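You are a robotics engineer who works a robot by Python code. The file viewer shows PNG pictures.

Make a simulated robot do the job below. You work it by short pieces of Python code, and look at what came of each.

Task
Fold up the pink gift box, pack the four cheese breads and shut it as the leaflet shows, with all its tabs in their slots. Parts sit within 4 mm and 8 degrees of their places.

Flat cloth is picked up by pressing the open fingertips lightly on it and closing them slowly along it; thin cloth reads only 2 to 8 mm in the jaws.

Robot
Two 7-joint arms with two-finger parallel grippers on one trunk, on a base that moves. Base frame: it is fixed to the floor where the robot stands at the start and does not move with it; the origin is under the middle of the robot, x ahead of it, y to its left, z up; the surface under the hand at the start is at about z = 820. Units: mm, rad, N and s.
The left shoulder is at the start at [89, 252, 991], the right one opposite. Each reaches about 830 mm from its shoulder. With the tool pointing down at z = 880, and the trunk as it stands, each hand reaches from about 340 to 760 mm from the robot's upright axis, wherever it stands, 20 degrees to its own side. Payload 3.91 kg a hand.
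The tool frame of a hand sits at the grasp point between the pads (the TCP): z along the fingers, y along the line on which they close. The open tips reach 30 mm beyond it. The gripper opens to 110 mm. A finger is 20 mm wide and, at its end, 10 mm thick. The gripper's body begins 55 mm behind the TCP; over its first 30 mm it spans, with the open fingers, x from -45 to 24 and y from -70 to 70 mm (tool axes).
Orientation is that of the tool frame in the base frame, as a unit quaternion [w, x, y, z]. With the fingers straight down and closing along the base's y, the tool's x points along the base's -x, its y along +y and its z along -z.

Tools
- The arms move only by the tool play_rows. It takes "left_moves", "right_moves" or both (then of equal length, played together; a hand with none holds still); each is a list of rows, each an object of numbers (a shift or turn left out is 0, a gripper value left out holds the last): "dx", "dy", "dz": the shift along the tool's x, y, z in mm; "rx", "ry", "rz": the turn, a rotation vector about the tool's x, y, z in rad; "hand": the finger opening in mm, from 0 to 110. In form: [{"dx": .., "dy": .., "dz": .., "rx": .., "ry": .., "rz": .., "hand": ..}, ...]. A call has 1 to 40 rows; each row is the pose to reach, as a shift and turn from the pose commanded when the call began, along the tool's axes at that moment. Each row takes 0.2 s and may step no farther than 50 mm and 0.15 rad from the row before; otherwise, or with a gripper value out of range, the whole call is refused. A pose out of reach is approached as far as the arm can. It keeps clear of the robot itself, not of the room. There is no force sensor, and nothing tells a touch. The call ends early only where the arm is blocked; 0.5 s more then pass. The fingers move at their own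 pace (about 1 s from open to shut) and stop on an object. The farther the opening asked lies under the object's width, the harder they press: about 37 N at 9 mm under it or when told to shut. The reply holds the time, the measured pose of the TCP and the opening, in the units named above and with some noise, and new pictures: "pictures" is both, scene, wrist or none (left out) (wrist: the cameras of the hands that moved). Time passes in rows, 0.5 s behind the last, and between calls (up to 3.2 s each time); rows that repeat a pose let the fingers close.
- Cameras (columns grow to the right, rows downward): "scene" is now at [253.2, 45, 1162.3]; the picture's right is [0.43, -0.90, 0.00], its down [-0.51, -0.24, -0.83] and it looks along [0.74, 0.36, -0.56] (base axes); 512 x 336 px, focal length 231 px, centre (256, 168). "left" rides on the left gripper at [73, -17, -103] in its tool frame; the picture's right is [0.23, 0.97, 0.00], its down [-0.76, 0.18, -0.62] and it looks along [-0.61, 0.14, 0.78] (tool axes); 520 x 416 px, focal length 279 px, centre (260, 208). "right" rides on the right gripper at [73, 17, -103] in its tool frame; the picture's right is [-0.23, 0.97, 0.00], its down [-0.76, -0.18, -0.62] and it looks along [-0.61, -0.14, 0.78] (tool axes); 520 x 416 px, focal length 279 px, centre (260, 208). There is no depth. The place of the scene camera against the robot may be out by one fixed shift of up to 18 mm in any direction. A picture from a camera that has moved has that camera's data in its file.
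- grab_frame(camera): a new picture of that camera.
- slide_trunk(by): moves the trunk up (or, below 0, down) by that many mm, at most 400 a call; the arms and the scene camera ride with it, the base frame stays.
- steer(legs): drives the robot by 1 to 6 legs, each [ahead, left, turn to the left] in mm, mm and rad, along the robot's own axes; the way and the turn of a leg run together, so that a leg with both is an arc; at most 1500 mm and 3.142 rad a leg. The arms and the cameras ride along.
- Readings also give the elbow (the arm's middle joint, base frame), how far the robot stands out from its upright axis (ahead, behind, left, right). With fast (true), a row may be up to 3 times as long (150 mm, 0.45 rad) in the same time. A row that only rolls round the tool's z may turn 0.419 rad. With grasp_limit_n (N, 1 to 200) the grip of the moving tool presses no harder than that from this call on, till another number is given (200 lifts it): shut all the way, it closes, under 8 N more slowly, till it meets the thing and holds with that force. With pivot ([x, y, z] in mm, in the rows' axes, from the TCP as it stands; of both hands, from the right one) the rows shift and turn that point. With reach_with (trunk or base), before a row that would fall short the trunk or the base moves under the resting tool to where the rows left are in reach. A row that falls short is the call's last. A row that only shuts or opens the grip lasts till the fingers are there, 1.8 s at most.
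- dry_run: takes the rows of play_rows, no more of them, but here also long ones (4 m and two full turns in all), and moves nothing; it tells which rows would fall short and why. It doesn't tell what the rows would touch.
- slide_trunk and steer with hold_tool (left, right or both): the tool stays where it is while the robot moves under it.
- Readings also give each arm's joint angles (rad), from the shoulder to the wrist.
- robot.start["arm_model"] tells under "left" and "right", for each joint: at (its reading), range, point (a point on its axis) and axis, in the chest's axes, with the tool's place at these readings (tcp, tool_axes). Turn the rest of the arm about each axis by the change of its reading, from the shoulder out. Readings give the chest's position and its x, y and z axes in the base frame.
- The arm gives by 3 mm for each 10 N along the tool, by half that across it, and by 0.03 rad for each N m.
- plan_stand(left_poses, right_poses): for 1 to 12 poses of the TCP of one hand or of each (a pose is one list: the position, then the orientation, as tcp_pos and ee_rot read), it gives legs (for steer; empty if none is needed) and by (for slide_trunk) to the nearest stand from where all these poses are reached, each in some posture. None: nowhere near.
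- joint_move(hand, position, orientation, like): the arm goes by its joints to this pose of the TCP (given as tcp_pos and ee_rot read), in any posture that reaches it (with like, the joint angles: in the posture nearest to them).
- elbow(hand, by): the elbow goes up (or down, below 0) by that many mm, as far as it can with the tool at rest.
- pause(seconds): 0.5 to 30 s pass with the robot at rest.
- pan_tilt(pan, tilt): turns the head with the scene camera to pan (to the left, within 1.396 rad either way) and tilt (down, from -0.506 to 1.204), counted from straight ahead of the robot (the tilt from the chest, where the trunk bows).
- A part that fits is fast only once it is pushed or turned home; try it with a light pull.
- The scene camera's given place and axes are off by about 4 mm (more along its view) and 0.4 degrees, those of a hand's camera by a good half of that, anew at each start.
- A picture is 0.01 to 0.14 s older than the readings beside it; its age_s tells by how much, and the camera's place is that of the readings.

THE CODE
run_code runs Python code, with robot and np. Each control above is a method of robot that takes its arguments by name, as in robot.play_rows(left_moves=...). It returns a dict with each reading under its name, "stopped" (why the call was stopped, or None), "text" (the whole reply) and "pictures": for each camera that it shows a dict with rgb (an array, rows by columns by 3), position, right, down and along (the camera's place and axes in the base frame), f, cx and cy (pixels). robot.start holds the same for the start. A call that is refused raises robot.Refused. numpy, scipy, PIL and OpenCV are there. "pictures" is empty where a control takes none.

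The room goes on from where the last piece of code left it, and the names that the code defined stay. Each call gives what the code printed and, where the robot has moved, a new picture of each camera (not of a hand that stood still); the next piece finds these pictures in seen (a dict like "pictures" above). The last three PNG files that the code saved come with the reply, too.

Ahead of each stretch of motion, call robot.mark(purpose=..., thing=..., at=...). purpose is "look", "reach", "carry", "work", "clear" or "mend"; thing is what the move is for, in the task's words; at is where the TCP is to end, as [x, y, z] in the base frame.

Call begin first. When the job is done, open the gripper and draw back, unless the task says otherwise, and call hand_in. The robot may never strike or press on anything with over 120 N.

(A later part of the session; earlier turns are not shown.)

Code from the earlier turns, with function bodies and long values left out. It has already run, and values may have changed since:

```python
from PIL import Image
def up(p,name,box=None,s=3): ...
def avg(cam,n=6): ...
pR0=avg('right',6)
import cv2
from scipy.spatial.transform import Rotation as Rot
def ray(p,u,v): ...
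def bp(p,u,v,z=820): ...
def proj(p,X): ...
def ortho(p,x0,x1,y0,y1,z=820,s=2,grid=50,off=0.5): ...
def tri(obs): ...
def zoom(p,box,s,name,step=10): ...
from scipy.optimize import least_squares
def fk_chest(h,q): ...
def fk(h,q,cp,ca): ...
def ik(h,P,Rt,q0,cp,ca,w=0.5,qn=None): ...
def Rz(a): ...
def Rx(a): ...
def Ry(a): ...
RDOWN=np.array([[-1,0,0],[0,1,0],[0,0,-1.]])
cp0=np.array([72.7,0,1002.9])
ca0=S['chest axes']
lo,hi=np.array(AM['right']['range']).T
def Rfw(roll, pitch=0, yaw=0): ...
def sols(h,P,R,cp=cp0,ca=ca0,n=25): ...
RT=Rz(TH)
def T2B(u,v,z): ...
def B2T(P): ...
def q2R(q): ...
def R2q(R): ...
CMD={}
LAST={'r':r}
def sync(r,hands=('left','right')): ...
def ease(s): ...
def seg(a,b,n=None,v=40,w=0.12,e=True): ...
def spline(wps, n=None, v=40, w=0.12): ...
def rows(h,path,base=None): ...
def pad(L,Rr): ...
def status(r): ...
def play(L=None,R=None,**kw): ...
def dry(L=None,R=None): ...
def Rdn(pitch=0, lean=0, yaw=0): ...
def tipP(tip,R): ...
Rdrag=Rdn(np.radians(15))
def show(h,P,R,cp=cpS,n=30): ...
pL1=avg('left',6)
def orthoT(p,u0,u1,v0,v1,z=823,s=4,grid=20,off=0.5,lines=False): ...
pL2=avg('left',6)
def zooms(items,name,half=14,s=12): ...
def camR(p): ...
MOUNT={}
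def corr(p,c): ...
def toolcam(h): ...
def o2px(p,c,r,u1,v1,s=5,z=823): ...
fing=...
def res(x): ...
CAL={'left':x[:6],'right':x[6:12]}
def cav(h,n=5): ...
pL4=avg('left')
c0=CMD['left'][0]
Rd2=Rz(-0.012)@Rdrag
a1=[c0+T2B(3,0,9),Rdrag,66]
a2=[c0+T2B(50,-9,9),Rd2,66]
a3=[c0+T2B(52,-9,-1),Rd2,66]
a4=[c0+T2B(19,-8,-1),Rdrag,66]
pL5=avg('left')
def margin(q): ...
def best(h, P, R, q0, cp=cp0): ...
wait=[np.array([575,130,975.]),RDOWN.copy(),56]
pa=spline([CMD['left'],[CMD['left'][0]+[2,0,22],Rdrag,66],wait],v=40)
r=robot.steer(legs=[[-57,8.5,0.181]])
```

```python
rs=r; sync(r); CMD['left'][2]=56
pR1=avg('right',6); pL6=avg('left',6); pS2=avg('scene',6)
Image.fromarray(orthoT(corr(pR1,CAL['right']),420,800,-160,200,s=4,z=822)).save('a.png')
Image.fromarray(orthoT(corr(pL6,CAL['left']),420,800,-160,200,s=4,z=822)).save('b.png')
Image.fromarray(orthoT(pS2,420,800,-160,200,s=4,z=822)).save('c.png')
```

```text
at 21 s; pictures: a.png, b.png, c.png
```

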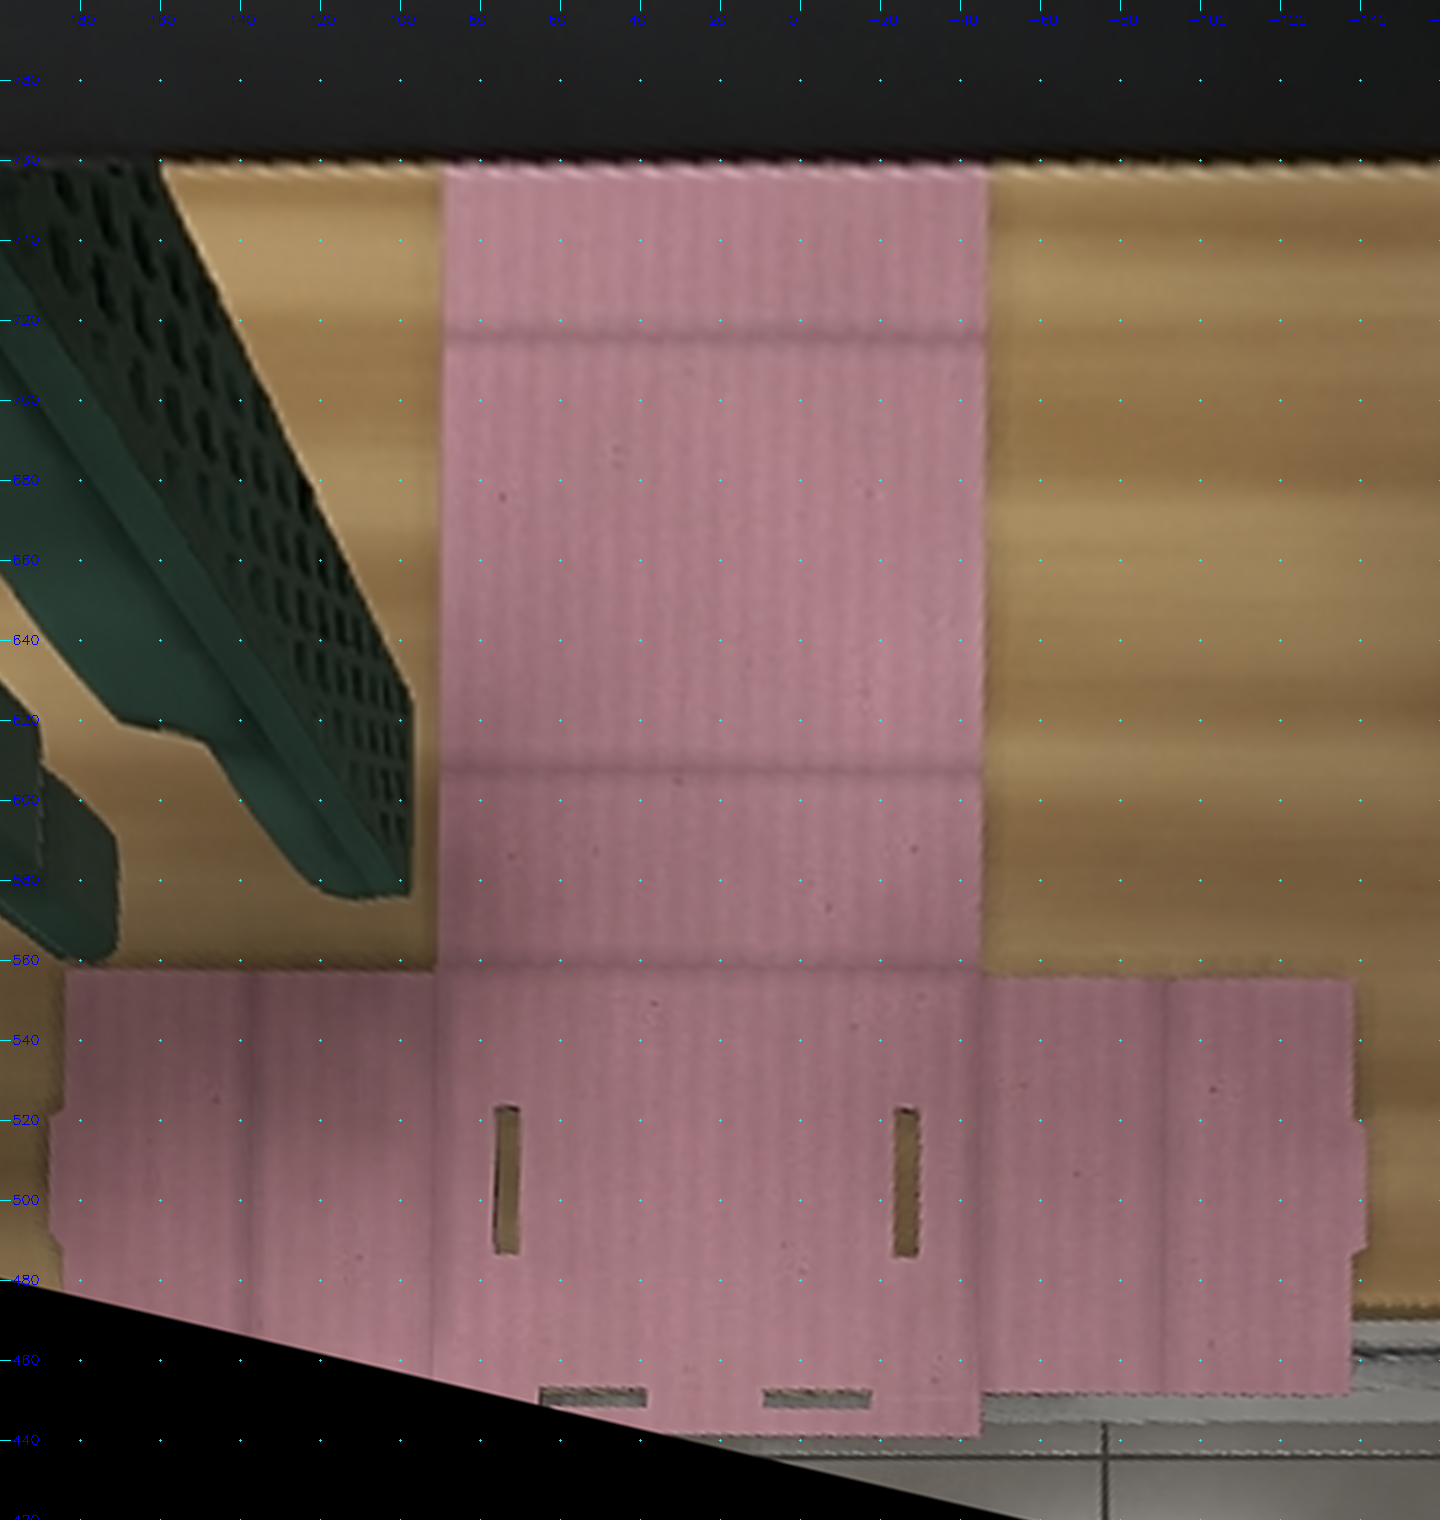

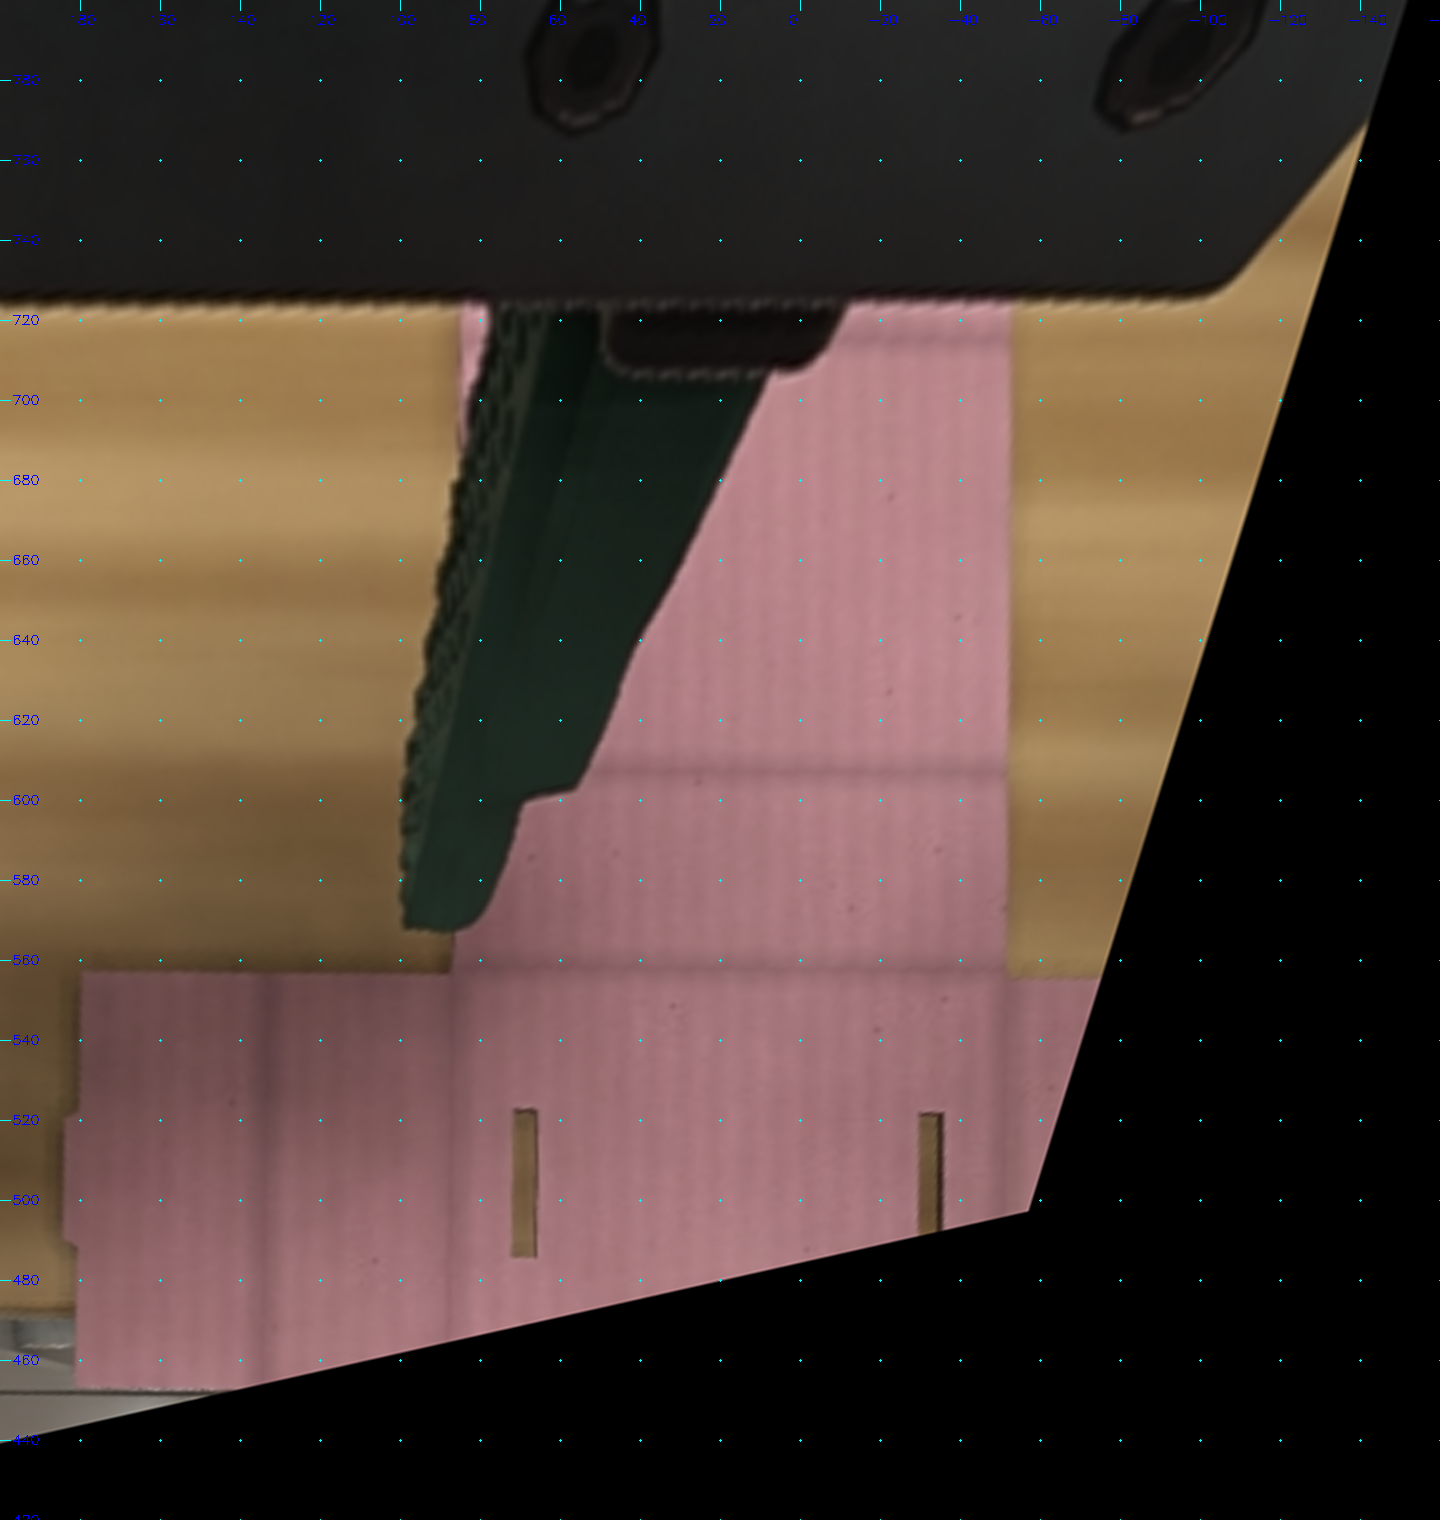

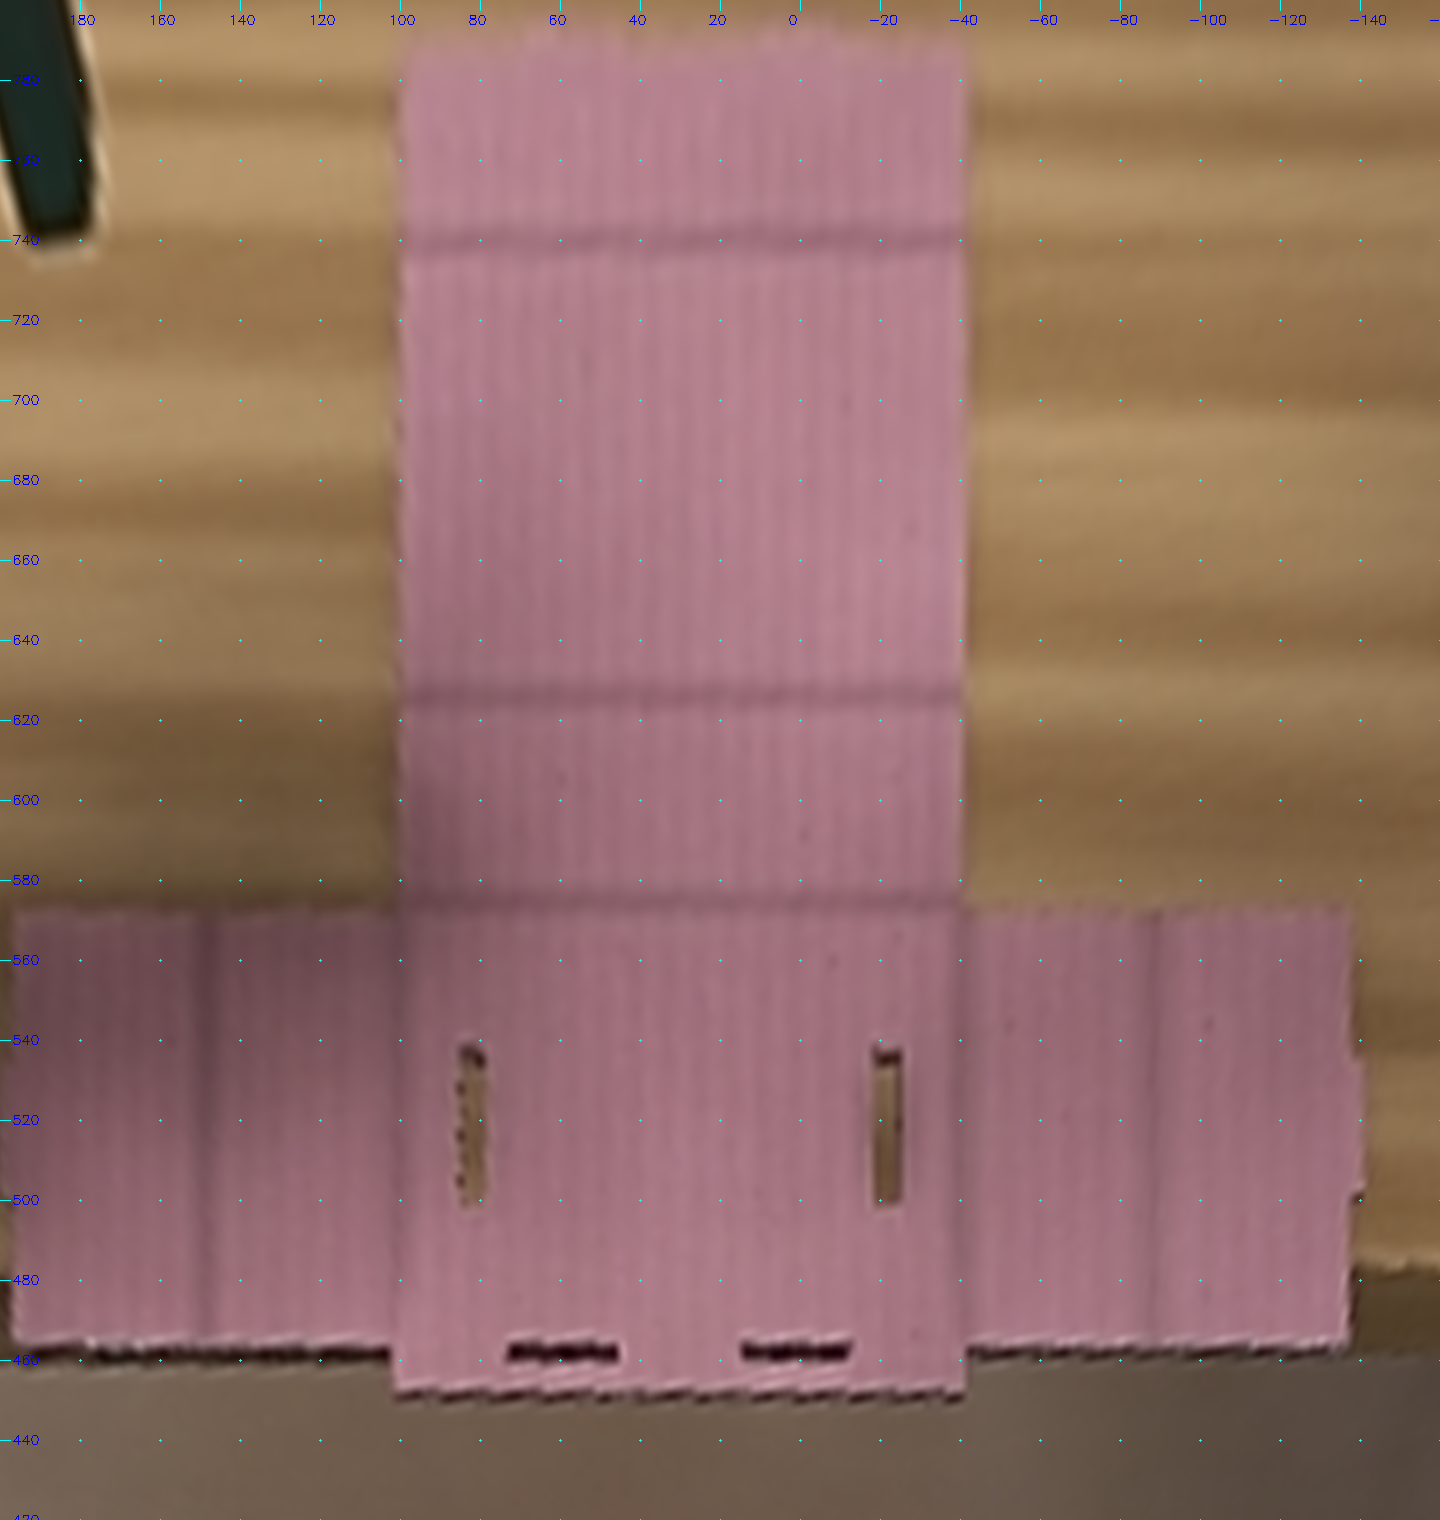

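```python
for h in('left','right'):
    Rt=q2R(rs[h+'_ee_rot'])
    for k in range(4):
        f=robot.grab_frame(camera=h); p=f['pictures'][h]
        print(h,(Rt.T@(np.array(p['position'])-rs[h+'_tcp_pos'])).round(2),Rot.from_matrix(MOUNT[h][1].T@Rt.T@camR(p)).as_rotvec().round(4),p['position'],p['along'])
    p=rs['pictures'][h] if h in rs['pictures'] else seen[h]
    print(' seen',(Rt.T@(np.array(p['position'])-rs[h+'_tcp_pos'])).round(2))
print(f.keys(), f['text'])
```

```text
left [  73.79  -17.01 -102.76] [-0.0003 -0.0002 -0.0009] [ 414.1  206.6 1078.8] [ 0.5723  0.2478 -0.7817]
left [  73.79  -17.01 -102.76] [-0.0003 -0.0002 -0.0009] [ 414.1  206.6 1078.8] [ 0.5723  0.2478 -0.7817]
left [  73.79  -17.01 -102.76] [-0.0003 -0.0002 -0.0009] [ 414.1  206.6 1078.8] [ 0.5723  0.2478 -0.7817]
left [  73.79  -17.01 -102.76] [-0.0003 -0.0002 -0.0009] [ 414.1  206.6 1078.8] [ 0.5723  0.2478 -0.7817]
 seen [  73.79  -17.01 -102.76]
right [  73.54   17.52 -101.6 ] [-0.0006  0.0022 -0.0001] [ 411.    74.7 1156.9] [ 0.6229 -0.0283 -0.7818]
right [  73.54   17.52 -101.6 ] [-0.0006  0.0022 -0.0001] [ 411.    74.7 1156.9] [ 0.6229 -0.0283 -0.7818]
right [  73.54   17.52 -101.6 ] [-0.0006  0.0022 -0.0001] [ 411.    74.7 1156.9] [ 0.6229 -0.0283 -0.7818]
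right [  73.54   17.52 -101.6 ] [-0.0006  0.0022 -0.0001] [ 411.    74.7 1156.9] [ 0.6229 -0.0283 -0.7818]
 seen [  73.54   17.52 -101.6 ]
dict_keys(['stopped', 'text', 'taken', 'pictures']) taken
at 21 s; pictures: none, as the robot has not moved
```

```python
from scipy.ndimage import map_coordinates
def pinkness(p):
    a=np.asarray(p['rgb'],float)+4
    return (a[...,2]-a[...,1])/(a.sum(-1)/3), a.mean(-1), (a[...,0]-a[...,1])/(a.sum(-1)/3)
DN=['W','lip','rear','tot','s0','s1','su0','su1','f0','f1','fv0','fv1']
D0=np.array([68.5,10.8,115,161.5,47.1,53.2,45,81.5,7,11.5,14.8,41.8])
def edges(D):
    W,lip,rear,tot,s0,s1,su0,su1,f0,f1,fv0,fv1=D; E=[]
    def add(a,b,nrm,n): 
        for t in np.linspace(0.12,0.88,n): E.append([*(np.array(a)*(1-t)+np.array(b)*t),*nrm])
    add((0,-W),(0,W),(-1,0),14)
    for s in(1,-1):
        add((lip,s*W),(lip,s*tot),(-1,0),10); add((rear,s*W),(rear,s*tot),(1,0),10)
        add((lip,s*tot),(44,s*tot),(0,s),4); add((82,s*tot),(rear,s*tot),(0,s),4)
        add((120,s*W),(315,s*W),(0,s),16); add((1,s*W),(9,s*W),(0,s),2)
        add((su0,s*s0),(su1,s*s0),(0,s),4); add((su0,s*s1),(su1,s*s1),(0,-s),4)
        add((su0,s*(s0+2)),(su0,s*(s1-2)),(1,0),2); add((su1,s*(s0+2)),(su1,s*(s1-2)),(-1,0),2)
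        add((f0,s*fv0),(f0,s*fv1),(1,0),3); add((f1,s*fv0),(f1,s*fv1),(-1,0),3)
    return np.array(E)
def place(E,pose,z): return (np.c_[E[:,:2],np.zeros(len(E))]@Rz(pose[2]).T+[pose[0],pose[1],z])@RT.T
def findedges(p,pose,z,D,rng_mm=3.0):
    pk,br,rd=pinkness(p); E=edges(D); out=[]
    ts=np.linspace(-rng_mm,rng_mm,41)
    a=np.asarray(p['rgb'],float); sig=0.5*(a[...,2]+a[...,0])-a[...,1]*0.8
    for i,e in enumerate(E):
        pts=np.c_[e[0]+ts*e[2],e[1]+ts*e[3]]; uv=proj(p,place(pts,pose,z))
        if uv.min()<3 or uv[:,0].max()>p['rgb'].shape[1]-3 or uv[:,1].max()>p['rgb'].shape[0]-3: continue
        co=[uv[:,1]-.5,uv[:,0]-.5]
        k=map_coordinates(pk,co,order=1); rr=map_coordinates(rd,co,order=1); sg=map_coordinates(a[...,2],co,order=1)
        if k[:6].mean()<0.0 or rr[:6].mean()<0.2 or rr.min()<-0.03: continue
        inside=sg[:5].mean(); g=-np.gradient(sg); j=np.argmax(np.abs(g[3:-3]))+3
        if abs(g[j])<0.012*inside: continue
        w=np.maximum(0,np.sign(g[j])*g[max(0,j-5):j+6]-0.4*abs(g[j])); tj=(w*ts[max(0,j-5):j+6]).sum()/w.sum()
        out.append((i,proj(p,place(np.array([[e[0]+tj*e[2],e[1]+tj*e[3]]]),pose,z))[0]))
    return out
MOUNT={'left':(np.array([73.4,-17,-102.8]),MOUNT['left'][1]),'right':(np.array([73.4,17,-102.5]),MOUNT['right'][1])}
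PICS=[('left',pL1,0,(679.7,-23.8,0)),('left',pL2,0,(679.7,-23.8,0)),('right',pR0,0,(679.7,-23.8,0)),('left',pL4,1,(470.9,20.3,-0.013)),('left',pL5,2,(442.3,22.4,-0.008)),('right',pR1,2,(441.2,23.5,-0.006)),('left',pL6,2,(441.2,18.5,-0.006))]
OB=[findedges(corr(p,CAL[h]),ps,822,D0,2.5) for h,p,k,ps in PICS]; print([len(o) for o in OB])
nP=len(PICS)
def unpack(x): return {'left':x[:6],'right':x[6:12]},x[12:16],x[16:28],x[28:37].reshape(3,3),x[37:].reshape(nP,6)
def bpv(p,uv,z):
    d=np.array(p['along'])+np.outer((uv[:,0]-p['cx'])/p['f'],p['right'])+np.outer((uv[:,1]-p['cy'])/p['f'],p['down'])
    return np.array(p['position'])+d*((z-p['position'][2])/d[:,2])[:,None]
def res2(x):
    C,(z,w,zt,dg),D,PS,NZ=unpack(x); E=edges(D); out=[]
    for (h,p,k,_),ob,nz in zip(PICS,OB,NZ):
        pc=corr(p,C[h]+nz); idx=[o[0] for o in ob]; X=bpv(pc,np.array([o[1] for o in ob]),z)
        dist=np.linalg.norm(X-pc['position'],axis=1)
        Xb=(B2T(X)-[PS[k][0],PS[k][1],z])@Rz(PS[k][2])
        out+=list(((Xb[:,:2]-E[idx,:2])*E[idx,2:]).sum(1)/(0.45*dist/279))
        out+=list(nz[:3]/0.5)+list(nz[3:]/0.0015)
    for h,(sx,y),uv in fing: out+=list((proj(corr(toolcam(h),C[h]),[sx*w,y+np.sign(y)*dg,zt])-uv)/0.4)
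    for h in C: out+=list(C[h][:3]/2)+list(C[h][3:]/0.004)
    out+=[(w-10)/0.7,(zt-30)/0.5,dg/1.5]+list((D-D0)/2)
    return np.array(out)
x0=np.r_[CAL['left'],CAL['right'],822,9.5,30,0.7,D0,679.7,-23.8,0,470.9,20.3,-.013,442,22,-.007,np.zeros(6*nP)]
s=least_squares(res2,x0,x_scale='jac',loss='soft_l1'); C,g,D,PS,NZ=unpack(s.x)
np.set_printoptions(suppress=True,linewidth=160)
print({k:v.round(4) for k,v in C.items()},g.round(2)); print(dict(zip(DN,D.round(1)))); print(PS.round(3)); print(NZ.round(4)); print(np.median(np.abs(s.fun)))
```

```text
[84, 42, 51, 45, 26, 105, 51]
{'left': array([ 1.9786, -0.7743,  2.6866, -0.0054,  0.0009, -0.0031]), 'right': array([ 1.0925,  2.0181,  1.3475, -0.0036,  0.001 , -0.0019])} [823.18   9.64  29.93   0.97]
{'W': np.float64(68.0), 'lip': np.float64(11.0), 'rear': np.float64(114.9), 'tot': np.float64(160.5), 's0': np.float64(46.6), 's1': np.float64(52.7), 'su0': np.float64(44.8), 'su1': np.float64(81.7), 'f0': np.float64(7.0), 'f1': np.float64(11.4), 'fv0': np.float64(14.8), 'fv1': np.float64(41.8)}
[[678.075 -23.527   0.004]
 [467.419  19.84   -0.009]
 [440.246  22.09   -0.007]]
[[-0.5418 -0.5947 -0.2174  0.0005 -0.0033 -0.0009]
 [ 0.2192  1.2283 -0.1664 -0.0016  0.0013 -0.0001]
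 [ 0.3075  0.0319  0.1286  0.0004  0.0005  0.0011]
 [ 0.0329 -0.9058  0.4296 -0.0002 -0.0004 -0.0005]
 [-0.0198  0.5317  0.1931 -0.     -0.0002  0.0011]
 [-0.4416  0.0462 -0.6674 -0.0007 -0.0008 -0.0003]
 [ 0.2353 -0.1434  0.1413  0.0005  0.0015 -0.0001]]
0.3585352272078232
at 21 s; pictures: none, as the robot has not moved
```

```python
CAL={k:v.copy() for k,v in C.items()}
ZT=823.0
BOX=np.array([440.2,22.1,-0.007])
def Rb(): return RT@Rz(BOX[2])
def bx(x,y,z): return T2B(BOX[0],BOX[1],0)+Rb()@np.array([x,y,0.])+[0,0,z]
def chest(r=None):
    r=r or LAST['r']; return np.array(r['chest position']),r['chest axes']
LAST['r']=rs
cp,ca=chest()
preP=bx(-45,-95,940); preR=Rb()@Rfw(np.pi/2)
qa=np.array(rs['right_joint angles'])
for q0 in([0.9,0.1,-0.8,2.3,2.23,1.0,2.27],[0.9,0.1,-0.8,2.3,-0.9,-1.0,-0.87]):
    qb,e=ik('right',preP,preR,np.array(q0),cp,ca); print(qb.round(2),e)
    for t in np.linspace(0,1,9):
        p,R,pts=fk('right',qa+(qb-qa)*t,cp,ca); print(B2T(p).round(0),B2T(R[:,2]).round(2),B2T(pts[3]).round(0),B2T(pts[5]).round(0))
```

```text
[ 0.84 -0.07 -0.81  2.49  2.26  1.34  1.98] 13.32663869319853
[ 492.  -19. 1055.] [ 0.  0. -1.] [ 344. -253. 1109.] [ 492.  -19. 1245.]
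[ 383.   41. 1000.] [-0.52  0.15 -0.84] [ 362. -245. 1042.] [ 482.   14. 1160.]
[ 280.   48. 1013.] [-0.91  0.07 -0.4 ] [ 365. -237.  973.] [ 453.   35. 1089.]
[ 230.   11. 1064.] [-0.97 -0.18  0.16] [ 354. -229.  905.] [ 414.   44. 1035.]
[ 247.  -47. 1109.] [-0.65 -0.47  0.59] [ 329. -222.  841.] [371.  42. 996.]
[ 309.  -96. 1111.] [-0.1  -0.66  0.75] [ 291. -214.  784.] [327.  29. 970.]
[ 376. -115. 1067.] [ 0.47 -0.65  0.6 ] [ 242. -207.  735.] [286.   8. 953.]
[ 412. -101.  997.] [ 0.86 -0.42  0.29] [ 185. -199.  698.] [248. -22. 942.]
[402. -65. 938.] [ 1.   -0.04  0.01] [ 120. -192.  673.] [212. -57. 935.]
[ 1.12  0.15 -0.98  2.49 -0.81 -1.63 -0.91] 13.290483289704579
[ 492.  -19. 1055.] [ 0.  0. -1.] [ 344. -253. 1109.] [ 492.  -19. 1245.]
[475.  83. 998.] [-0.05  0.42 -0.9 ] [ 359. -254. 1053.] [ 484.    3. 1170.]
[431. 165. 989.] [-0.16  0.78 -0.61] [ 365. -255.  996.] [ 461.   17. 1105.]
[ 389.  206. 1020.] [-0.2   0.97 -0.16] [ 360. -257.  938.] [ 427.   23. 1050.]
[ 370.  201. 1065.] [-0.09  0.95  0.3 ] [ 346. -258.  882.] [ 387.   21. 1008.]
[ 380.  155. 1095.] [0.19 0.76 0.62] [ 322. -259.  829.] [343.  11. 976.]
[ 405.   84. 1084.] [0.56 0.47 0.68] [ 290. -261.  782.] [298.  -5. 955.]
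[ 421.    6. 1027.] [0.88 0.18 0.45] [ 249. -262.  740.] [254. -28. 942.]
[402. -65. 938.] [ 1.   -0.04  0.01] [ 202. -263.  706.] [212. -57. 935.]
at 21 s; pictures: none, as the robot has not moved
```

```python
preP=T2B(425,-15,960); preR=Rb()@Rfw(np.pi/2)
qb,e=best('right',RT.T@(preP-[ -58,5.3,0]),RT.T@preR,np.array([1.0,0.1,-1.0,2.3,2.23,1.3,2.27])); print(qb.round(2),e)
robot.mark(purpose="reach",thing="right side wall of the box",at=[float(x) for x in bx(-3.5,-89,821.5)])
try:
    r=robot.joint_move(hand='right',position=[float(x) for x in preP],orientation=R2q(preR),like=[float(x) for x in qb])
    CMD['right']=[preP.copy(),preR.copy(),110]
    status(r); print(r['text'])
except robot.Refused as e: print('refused',e)
```

```text
[ 1.18 -0.03 -0.95  2.35  2.36  1.6   2.16] 0.002396127183753167
t 27.1 stopped None
  left T [518.2 144.8 974.1] err [-0.3  0.5 -1.8] [0. 0. 0.] open 56.4 q [2.48, 0.43, -1.48, 1.39, 1.79, -1.82, 1.0]
  right T [424.3 -14.4 960.2] err [-0.7  0.6  0.2] [0.002 0.002 0.004] open 109.8 q [2.77, 0.06, -2.1, 2.34, 0.49, -1.94, 0.79]
t: 27.1
left_tcp_pos: [483.1, 236.8, 974.1]
left_ee_rot: [-0.001, -0.089, 0.996, 0.0]
left_opening: 56.4
left_joint angles: [2.478, 0.431, -1.475, 1.388, 1.789, -1.822, 0.995]
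left_elbow: [260.0, 431.4, 1084.2]
right_tcp_pos: [419.8, 63.2, 960.2]
right_ee_rot: [0.543, -0.543, 0.454, -0.452]
right_opening: 109.8
right_joint angles: [2.768, 0.059, -2.105, 2.344, 0.49, -1.941, 0.794]
right_elbow: [355.1, -171.3, 1158.7]
trunk travel left (down, up): [-251.0, 263.0]
robot x, y, heading: [-58.3, 5.3, 0.183]
stands out: [628.0, 321.0, 434.0, 327.0]
chest position: [11.9, 16.6, 1004.8]
chest axes: [[0.7948, 0.1457, -0.5891], [-0.1804, 0.9836, 0.0], [0.5794, 0.1063, 0.8081]]
head pan, tilt: [0.178, 0.799]
at 27 s; pictures: scene, right
```

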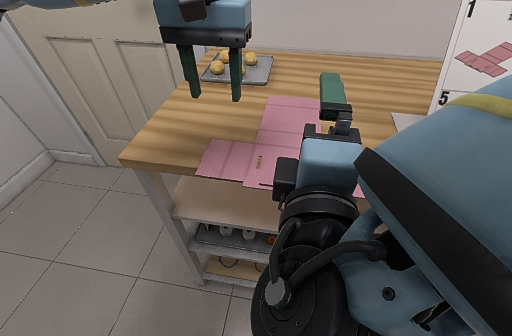

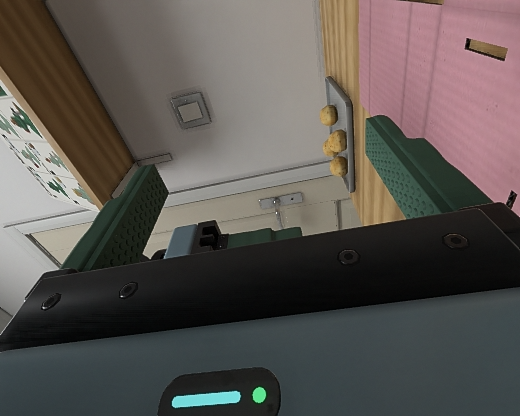

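```python
cp,ca=chest()
def manifold(h,P,R,q0,ezs):
    out=[];q=q0.copy()
    for ez in ezs:
        def f(q):
            p,Rr,pts=fk(h,q,cp,ca); return np.r_[p-P,200*Rot.from_matrix(Rr@R.T).as_rotvec(),0.2*(pts[3][2]-ez)]
        s=least_squares(f,q); q=s.x; out.append((ez,q.copy(),np.linalg.norm(s.fun),margin(q).min()))
    return out
qn=np.array(r['right_joint angles'])
def wallpose(side,th,d=21,x=-3.5,dz=0):
    # side=-1 right, +1 left; th fold angle in degrees
    a=np.radians(th); P=bx(x,side*(68+d*np.cos(a)),ZT-1.2+d*np.sin(a)+dz)
    return P,Rb()@Rfw(-side*(np.pi/2-a))
for nm,(P,R) in(('Rflat',wallpose(-1,0)),('Rup',wallpose(-1,108)),('Lflat',wallpose(1,0)),('Lup',wallpose(1,108))):
    print(nm)
    q0=qn.copy(); q0[6]+={'Rflat':0,'Rup':-1.9,'Lflat':-3.1,'Lup':-1.3}[nm]
    for ez,q,e,m in manifold('right',P,R,q0,[1100,1030,960,890,820,750,700]): print('   ',ez,q.round(2),round(e,1),round(m,2))
```

```text
Rflat
    1100 [ 2.61 -0.18 -2.6   2.27  0.39 -1.97  1.28] 0.0 -0.03
    1030 [ 2.38  0.13 -2.38  2.27  0.03 -2.06  0.82] 0.0 -0.05
    960 [ 2.15  0.32 -2.17  2.27 -0.24 -2.02  0.47] 0.0 -0.02
    890 [ 1.9   0.44 -1.93  2.27 -0.46 -1.93  0.19] 0.0 0.08
    820 [ 1.61  0.5  -1.65  2.27 -0.64 -1.78 -0.06] 0.0 0.23
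    750 [ 1.27  0.48 -1.32  2.27 -0.79 -1.57 -0.3 ] 0.0 0.24
    700 [ 1.    0.37 -1.06  2.27 -0.88 -1.35 -0.5 ] 0.0 0.24
Rup
    1100 [ 2.6  -0.13 -2.46  2.25  0.38 -1.98 -0.77] 0.0 0.03
    1030 [ 2.37  0.11 -2.27  2.25  0.07 -2.06 -1.16] 0.0 -0.05
    960 [ 2.14  0.27 -2.07  2.25 -0.2  -2.04 -1.48] 0.0 -0.03
    890 [ 1.9   0.36 -1.86  2.25 -0.42 -1.96 -1.76] 0.0 0.05
    820 [ 1.63  0.4  -1.61  2.25 -0.61 -1.82 -2.01] 0.0 0.18
    750 [ 1.32  0.37 -1.32  2.25 -0.77 -1.62 -2.25] 0.0 0.26
    700 [ 1.05  0.28 -1.08  2.25 -0.87 -1.41 -2.45] 0.0 0.26
Lflat
    1100 [ 2.73 -0.65 -2.44  1.8   0.82 -1.68 -1.94] 0.0 -0.25
    1030 [ 2.38 -0.36 -2.24  1.8   0.4  -1.94 -2.32] 0.0 0.04
    960 [ 2.14 -0.21 -2.06  1.8   0.05 -2.01 -2.64] 0.0 -0.0
    890 [ 1.91 -0.11 -1.88  1.8  -0.27 -1.98 -2.93] 0.0 0.02
    820 [ 1.66 -0.06 -1.68  1.8  -0.56 -1.87 -3.2 ] 0.0 -0.2
    750 [ 1.36 -0.06 -1.43  1.8  -0.84 -1.66 -3.45] 0.0 -0.45
    700 [ 1.04 -0.15 -1.18  1.8  -1.09 -1.37 -3.65] 0.0 -0.65
Lup
    1100 [ 2.65 -0.45 -2.34  1.92  0.65 -1.83 -0.18] 0.0 -0.05
    1030 [ 2.37 -0.23 -2.17  1.92  0.3  -2.   -0.52] 0.0 0.01
    960 [ 2.14 -0.1  -2.    1.92 -0.01 -2.04 -0.83] 0.0 -0.03
    890 [ 1.91 -0.02 -1.82  1.92 -0.3  -2.   -1.12] 0.0 0.01
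    820 [ 1.66  0.02 -1.63  1.92 -0.57 -1.88 -1.38] 0.0 0.12
    750 [ 1.37  0.   -1.39  1.92 -0.82 -1.68 -1.63] 0.0 0.33
    700 [ 1.07 -0.09 -1.16  1.92 -1.03 -1.41 -1.83] 0.0 0.31
at 27 s; pictures: none, as the robot has not moved
```

```python
for nm,P,R in(('now',CMD['right'][0],CMD['right'][1]),('pre',bx(-45,89,822),preR),('mid',T2B(400,40,880),Rb()@Rfw(np.pi/2,0,0.25))):
    print(nm)
    for ez,q,e,m in manifold('right',P,R,qn.copy(),[1158,1100,1030,960,890,820,750,700]): print('   ',ez,q.round(2),round(e,1),round(m,2))
_=dry(R=seg(CMD['right'],[bx(-45,89,822),preR,30]))
```

```text
now
    1158 [ 2.76  0.06 -2.1   2.34  0.49 -1.94  0.78] 0.0 0.06
    1100 [ 2.56  0.16 -1.96  2.34  0.31 -2.04  0.54] 0.0 -0.03
    1030 [ 2.33  0.23 -1.79  2.34  0.09 -2.09  0.26] 0.0 -0.08
    960 [ 2.1   0.27 -1.62  2.34 -0.12 -2.08 -0.01] 0.0 -0.08
    890 [ 1.87  0.26 -1.44  2.34 -0.33 -2.03 -0.28] 0.0 -0.02
    820 [ 1.62  0.2  -1.26  2.34 -0.52 -1.92 -0.54] 0.0 0.09
    750 [ 1.34  0.08 -1.06  2.34 -0.7  -1.73 -0.81] 0.0 0.17
    700 [ 1.03 -0.14 -0.87  2.34 -0.84 -1.44 -1.11] 0.0 0.17
pre
    1158 [ 3.07 -0.91 -2.39  1.88  1.12 -1.49  1.41] 7.5 -0.51
    1100 [ 3.53 -1.15 -2.26  1.87  1.33 -1.16  1.54] 0.0 -0.75
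    1030 [ 4.68 -1.29 -1.49  1.87  1.58 -0.74  1.6 ] 0.0 -1.72
    960 [ 5.49 -1.18 -0.94  1.87  1.84 -0.45  1.53] 0.0 -2.53
    890 [ 5.91 -1.02 -0.77  1.87  2.45 -0.21  1.08] 0.0 -2.95
    820 [ 6.2  -0.83 -0.75  1.87  3.93 -0.23 -0.25] 0.0 -3.24
    750 [ 6.48 -0.62 -0.8   1.87  4.53 -0.51 -0.66] 0.0 -3.51
    700 [ 6.74 -0.42 -0.92  1.87  4.77 -0.84 -0.69] 0.0 -3.77
mid
    1158 [ 2.83 -0.32 -2.37  2.3   0.44 -1.82  1.19] 0.0 0.08
    1100 [ 2.59 -0.1  -2.24  2.3   0.21 -1.93  0.85] 0.0 0.08
    1030 [ 2.36  0.06 -2.1   2.3  -0.02 -1.96  0.53] 0.0 0.05
    960 [ 2.13  0.16 -1.94  2.3  -0.22 -1.93  0.25] 0.0 0.08
    890 [ 1.9   0.23 -1.76  2.3  -0.39 -1.85 -0.  ] 0.0 0.16
    820 [ 1.65  0.25 -1.57  2.3  -0.54 -1.73 -0.25] 0.0 0.22
    750 [ 1.36  0.22 -1.34  2.3  -0.67 -1.56 -0.5 ] 0.0 0.22
    700 [ 1.09  0.13 -1.15  2.3  -0.75 -1.36 -0.72] 0.0 0.22
right hand would fall short: row 3, 4, 5, 6 (row 3: the arm would meet the robot's body; short by 13.0 mm and 0.0 rad; another posture of the arm reaches the last pose; with reach_with the robot looks for a place from which the rows are in reach)
at 27 s; pictures: scene
```

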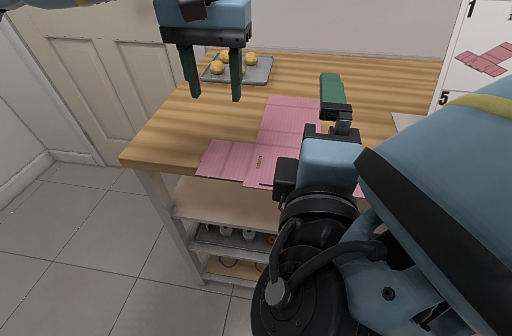

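```python
preP=bx(-55,80,850)
qb=manifold('right',preP,preR,np.array([1.36,0,-1.4,1.9,-0.84,-1.66,-0.3]),[740])[0][1]; print(qb.round(2))
for t in np.linspace(0,1,9):
    p,R,pts=fk('right',qn+(qb-qn)*t,cp,ca); print(B2T(p).round(0),B2T(R[:,2]).round(2),B2T(pts[3]).round(0),B2T(pts[5]).round(0))
```

```text
[ 1.31 -0.08 -1.46  1.96 -0.92 -1.78 -0.45]
[424. -15. 959.] [ 1. -0. -0.] [ 320. -232. 1159.] [234. -14. 959.]
[415.  33. 933.] [ 0.99  0.14 -0.04] [ 345. -225. 1106.] [227.   7. 940.]
[402.  72. 916.] [ 0.97  0.24 -0.05] [ 359. -218. 1050.] [218.  26. 925.]
[391. 102. 906.] [ 0.95  0.3  -0.03] [ 364. -212.  992.] [210.  44. 912.]
[383. 121. 900.] [ 0.95  0.32 -0.01] [ 358. -205.  934.] [204.  60. 901.]
[381. 130. 894.] [0.96 0.29 0.02] [ 342. -199.  878.] [199.  75. 891.]
[382. 129. 886.] [0.97 0.22 0.03] [ 316. -193.  826.] [197.  87. 880.]
[384. 119. 871.] [0.99 0.12 0.02] [ 283. -187.  780.] [196.  96. 867.]
[386. 102. 850.] [ 1.   -0.01  0.  ] [ 241. -181.  740.] [196. 104. 850.]
at 27 s; pictures: none, as the robot has not moved
```

```python
robot.mark(purpose="reach",thing="left side wall of the box",at=[float(x) for x in bx(-3.5,89,821.8)])
try:
    r=robot.joint_move(hand='right',position=[float(x) for x in preP],orientation=R2q(preR),like=[float(x) for x in qb])
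    CMD['right']=[preP.copy(),preR.copy(),110]
    status(r); print(r['text'])
except robot.Refused as e: print('refused',e)
```

```text
refused it found no way there; nothing moved
at 27 s; pictures: scene
```

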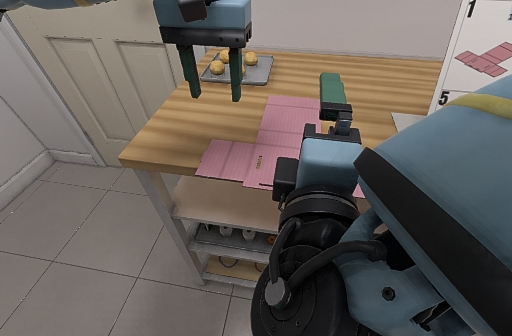

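```python
def pose7(P,R): return [float(x) for x in P]+R2q(R)
for nm,(P,R) in(('pre',(preP,preR)),('Lflat-35',(bx(-38,89,822),preR)),('Lflat',(bx(-3.5,89,822),preR)),('Rflat-35',(bx(-38,-89,822),preR)),('Rflat',(bx(-3.5,-89,822),preR))):
    print(nm,end=': '); _=dry(R=seg(CMD['right'],[P,R,30]))
    print('    ',robot.plan_stand(right_poses=[pose7(P,R)])['text'])
A=[pose7(bx(-38,89,822),preR),pose7(bx(-38,-89,822),preR),pose7(bx(-38,68,843),Rb()@Rfw(0)),pose7(bx(-38,-68,843),Rb()@Rfw(0))]
B=[pose7(bx(63,-100,935),Rdn()),pose7(bx(63,100,935),Rdn()),pose7(bx(63,-58,856),Rdn())]
print(robot.plan_stand(right_poses=A,left_poses=B)['text'])
```

```text
pre: right hand would fall short: row 3, 4, 5, 6 (row 3: the arm would meet the robot's body; short by 7.0 mm and 0.0 rad; another posture of the arm reaches the last pose; with reach_with the robot looks for a place from which the rows are in reach)
     legs: []
by: 0.0
Lflat-35: right hand would fall short: row 3, 4, 5, 6 (row 3: the arm would meet the robot's body; short by 11.0 mm and 0.0 rad; another posture of the arm reaches the last pose; with reach_with the robot looks for a place from which the rows are in reach)
     legs: []
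by: 0.0
Lflat: right hand would fall short: row 4, 5, 6 (row 4: the arm would meet the robot's body; short by 19.0 mm and 0.0 rad; another posture of the arm reaches the last pose; with reach_with the robot looks for a place from which the rows are in reach)
     legs: []
by: 0.0
Rflat-35: right hand would fall short: row 4, 5 (row 4: the arm would meet the robot's body; short by 14.0 mm and 0.0 rad; another posture of the arm reaches the last pose; with reach_with the robot looks for a place from which the rows are in reach)
     legs: []
by: 0.0
Rflat: every row is in reach
     legs: []
by: 0.0
legs: [[75.0, 0.0, 0.0], [0.0, 0.0, -0.262]]
by: 0.0
at 27 s; pictures: scene
```

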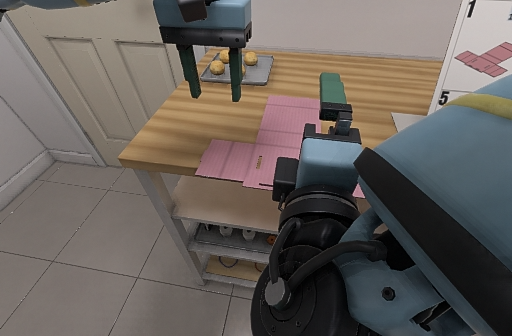

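```python
for P in A: print('A',robot.plan_stand(right_poses=[P])['text'].replace('\n',' '))
for P in B+[pose7(bx(63,-100,935),Rdn(0.2))]: print('B',robot.plan_stand(left_poses=[P])['text'].replace('\n',' '))
mid=[T2B(420,30,875),Rb()@Rfw(np.pi/2,0.05,0.22),30]
_=dry(R=seg(CMD['right'],mid))
for ez,q,e,m in manifold('right',mid[0],mid[1],qn.copy(),[1130,1030,960,890,820,750,700]): print('   ',ez,q.round(2),round(e,1),round(m,2))
```

```text
A legs: [] by: 0.0
A legs: [] by: 0.0
A legs: [] by: 0.0
A legs: [] by: 0.0
B legs: [[75.0, -75.0, 0.0]] by: 0.0
B legs: [] by: 0.0
B legs: [[0.0, 0.0, -0.262]] by: 0.0
B legs: [[0.0, 0.0, -0.262]] by: 0.0
every row is in reach
    1130 [ 2.69 -0.13 -2.31  2.27  0.32 -1.81  0.98] 0.0 0.2
    1030 [ 2.36  0.11 -2.08  2.27  0.02 -1.89  0.52] 0.0 0.12
    960 [ 2.13  0.21 -1.91  2.27 -0.16 -1.87  0.25] 0.0 0.14
    890 [ 1.9   0.27 -1.72  2.27 -0.33 -1.81 -0.01] 0.0 0.2
    820 [ 1.64  0.28 -1.51  2.27 -0.47 -1.7  -0.25] 0.0 0.24
    750 [ 1.35  0.23 -1.28  2.27 -0.6  -1.55 -0.52] 0.0 0.24
    700 [ 1.09  0.12 -1.08  2.27 -0.69 -1.37 -0.76] 0.0 0.24
at 27 s; pictures: scene
```

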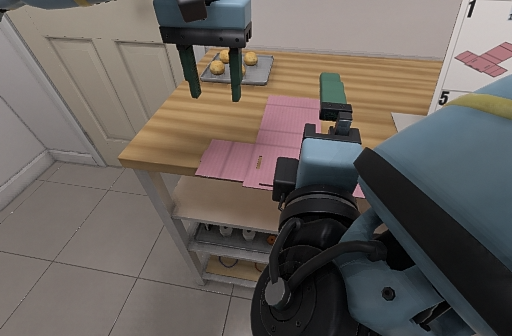

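```python
r=play(R=seg(CMD['right'],mid))
r=robot.elbow(hand='right',by=-400)
status(r); print(r['text'])
```

```text
t 28.5 stopped None
  left T [518.  144.7 974.4] err [-0.4  0.4 -1.5] [0. 0. 0.] open 56.4 q [2.48, 0.43, -1.48, 1.39, 1.79, -1.82, 1.0]
  right T [418.5  29.7 874.6] err [-1.5 -0.3 -0.4] [-0.    -0.003  0.002] open 29.8 q [2.62, -0.08, -2.27, 2.28, 0.26, -1.84, 0.88]
["right joints allow a turn about the tool's z of: [4.189, -0.524]"]
t 31.6 stopped None
  left T [518.2 144.7 974.5] err [-0.2  0.3 -1.4] [0. 0. 0.] open 56.4 q [2.5, 0.43, -1.5, 1.39, 1.8, -1.81, 0.99]
  right T [418.6  29.6 874.7] err [-1.4 -0.4 -0.3] [0.001 0.002 0.004] open 29.8 q [1.15, 0.15, -1.12, 2.28, -0.67, -1.41, -0.71]
t: 31.6
left_tcp_pos: [483.2, 236.7, 974.5]
left_ee_rot: [-0.001, -0.089, 0.996, 0.0]
left_opening: 56.4
left_joint angles: [2.498, 0.431, -1.496, 1.386, 1.805, -1.813, 0.991]
left_elbow: [256.2, 430.4, 1084.4]
right_tcp_pos: [406.2, 105.4, 874.7]
right_ee_rot: [-0.574, 0.604, -0.401, 0.38]
right_opening: 29.8
right_joint angles: [1.147, 0.154, -1.121, 2.279, -0.67, -1.412, -0.707]
right_elbow: [251.6, -219.8, 707.8]
trunk travel left (down, up): [-251.0, 263.0]
robot x, y, heading: [-58.3, 5.3, 0.183]
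stands out: [628.0, 321.0, 434.0, 355.0]
chest position: [11.7, 16.7, 1005.3]
chest axes: [[0.7938, 0.1456, -0.5905], [-0.1803, 0.9836, 0.0], [0.5808, 0.1064, 0.8071]]
head pan, tilt: [0.178, 0.799]
at 32 s; pictures: scene, right
```

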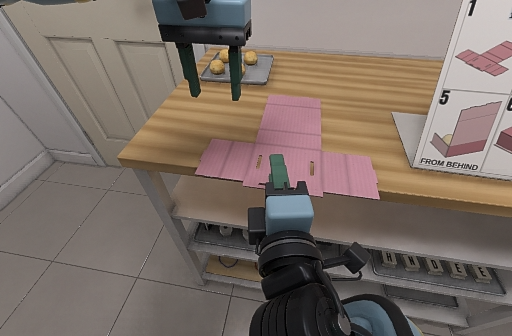

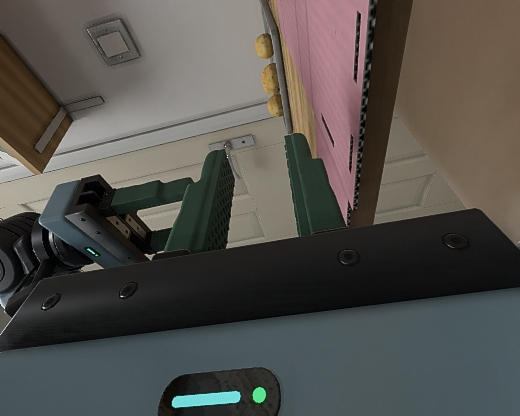

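```python
ZH=822.0
def wp(side,th,d=21,x=-3.5,g=0,flip=False,dz=0):
    a=np.radians(th); P=bx(x,side*(68+d*np.cos(a)),ZH+d*np.sin(a)+dz)
    return [P,Rb()@Rfw(-side*(np.pi/2-a)+(np.pi if flip else 0)),g]
pre=wp(1,0,x=-28,g=24,flip=True)
toPre=spline([CMD['right'],[bx(-36,66,846),Rb()@Rfw(np.pi/2,0.01,0.06),26],pre],v=30)
test=toPre+[wp(1,0,flip=True)]+[wp(1,t,flip=True) for t in range(15,111,15)]+[wp(1,90,x=-36,flip=True),[bx(-42,0,835),Rb()@Rfw(2.3),24],wp(-1,0,x=-36),wp(-1,0)]+[wp(-1,t) for t in (30,60,90,110)]+[wp(-1,90,x=-36),wp(1,90,x=-36),wp(1,90)]
print(len(test)); _=dry(R=test)
```

```text
24
every row is in reach
at 32 s; pictures: scene
```

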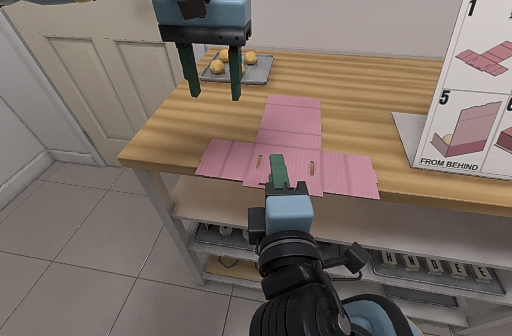

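```python
r=play(R=toPre)
# model of the box for overlays
Hw,Lw,Tb=46.0,46.5,3.4
HB,HL,HF=48.8,108.5,47.0
def model(l1=0,l2=0,r1=0,r2=0,b1=0,b2=0,b3=0,z=None):
    z=ZT if z is None else z; polys=[]; W=68.0
    polys.append([(0,-W,0),(0,W,0),(117,W,0),(117,-W,0)])
    for s in(1,-1):
        polys.append([(44.8,s*46.6,0),(81.7,s*46.6,0),(81.7,s*52.7,0),(44.8,s*52.7,0)])
        polys.append([(7,s*14.8,0),(11.4,s*14.8,0),(11.4,s*41.8,0),(7,s*41.8,0)])
        a1,a2=np.radians((l1,l1+l2) if s>0 else (r1,r1+r2))
        y1,z1=W+Hw*np.cos(a1),Hw*np.sin(a1); y2,z2=y1+Lw*np.cos(a2),z1+Lw*np.sin(a2); y3,z3=y2+Tb*np.cos(a2),z2+Tb*np.sin(a2)
        polys.append([(11,s*W,0),(11,s*y1,z1),(115,s*y1,z1),(115,s*W,0)])
        polys.append([(11,s*y1,z1),(11,s*y2,z2),(46.5,s*y2,z2),(48,s*y3,z3),(78.5,s*y3,z3),(80,s*y2,z2),(115,s*y2,z2),(115,s*y1,z1)])
    x0,z0,a=117,0,0
    for Ln,b in((HB,b1),(HL,b2),(HF,b3)):
        a+=np.radians(b); x1,z1=x0+Ln*np.cos(a),z0+Ln*np.sin(a)
        polys.append([(x0,-W,z0),(x0,W,z0),(x1,W,z1),(x1,-W,z1)]); x0,z0=x1,z1
    for s in(1,-1):
        x1,z1=x0+3*np.cos(a),z0+3*np.sin(a)
        polys.append([(x0,s*17,z0),(x1,s*17,z1),(x1,s*39.5,z1),(x0,s*39.5,z0)])
    return [np.array([bx(p[0],p[1],z+p[2]) for p in P]) for P in polys]
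def overlay(p,polys,name,s=3,box=None,gain=1.0,rot=0):
    im=(np.asarray(p['rgb'],float)*gain).clip(0,255).astype('uint8'); im=cv2.resize(im,None,fx=s,fy=s,interpolation=cv2.INTER_CUBIC)
    for P in polys:
        for a,b in zip(P,np.roll(P,-1,0)):
            X=a+np.outer(np.linspace(0,1,12),b-a); ok=(X-p['position'])@np.array(p['along'])>8
            uv=(proj(p,X[ok])*s); 
            if len(uv)>1: cv2.polylines(im,[np.round((uv-0.5)*16).astype('int32')],False,(0,255,255),1,cv2.LINE_AA,4)
    if box: im=im[box[1]*s:box[3]*s,box[0]*s:box[2]*s]
    Image.fromarray(np.rot90(im,rot)).save(name)
pa=cav('right'); overlay(pa,model(),'a.png',rot=-1)
```

```text
t 33.1 stopped None
  left T [518.  144.6 974.6] err [-0.5  0.3 -1.3] [0. 0. 0.] open 56.4 q [2.5, 0.43, -1.5, 1.39, 1.8, -1.81, 0.99]
  right T [412.5 111.3 822.9] err [-0.3 -0.   0.9] [ 0.001  0.001 -0.005] open 24.2 q [1.08, -0.13, -1.27, 1.85, -1.08, -1.49, -0.49]
["right joints allow a turn about the tool's z of: [1.745, -2.967]"]
at 33 s; pictures: scene, right, a.png
```

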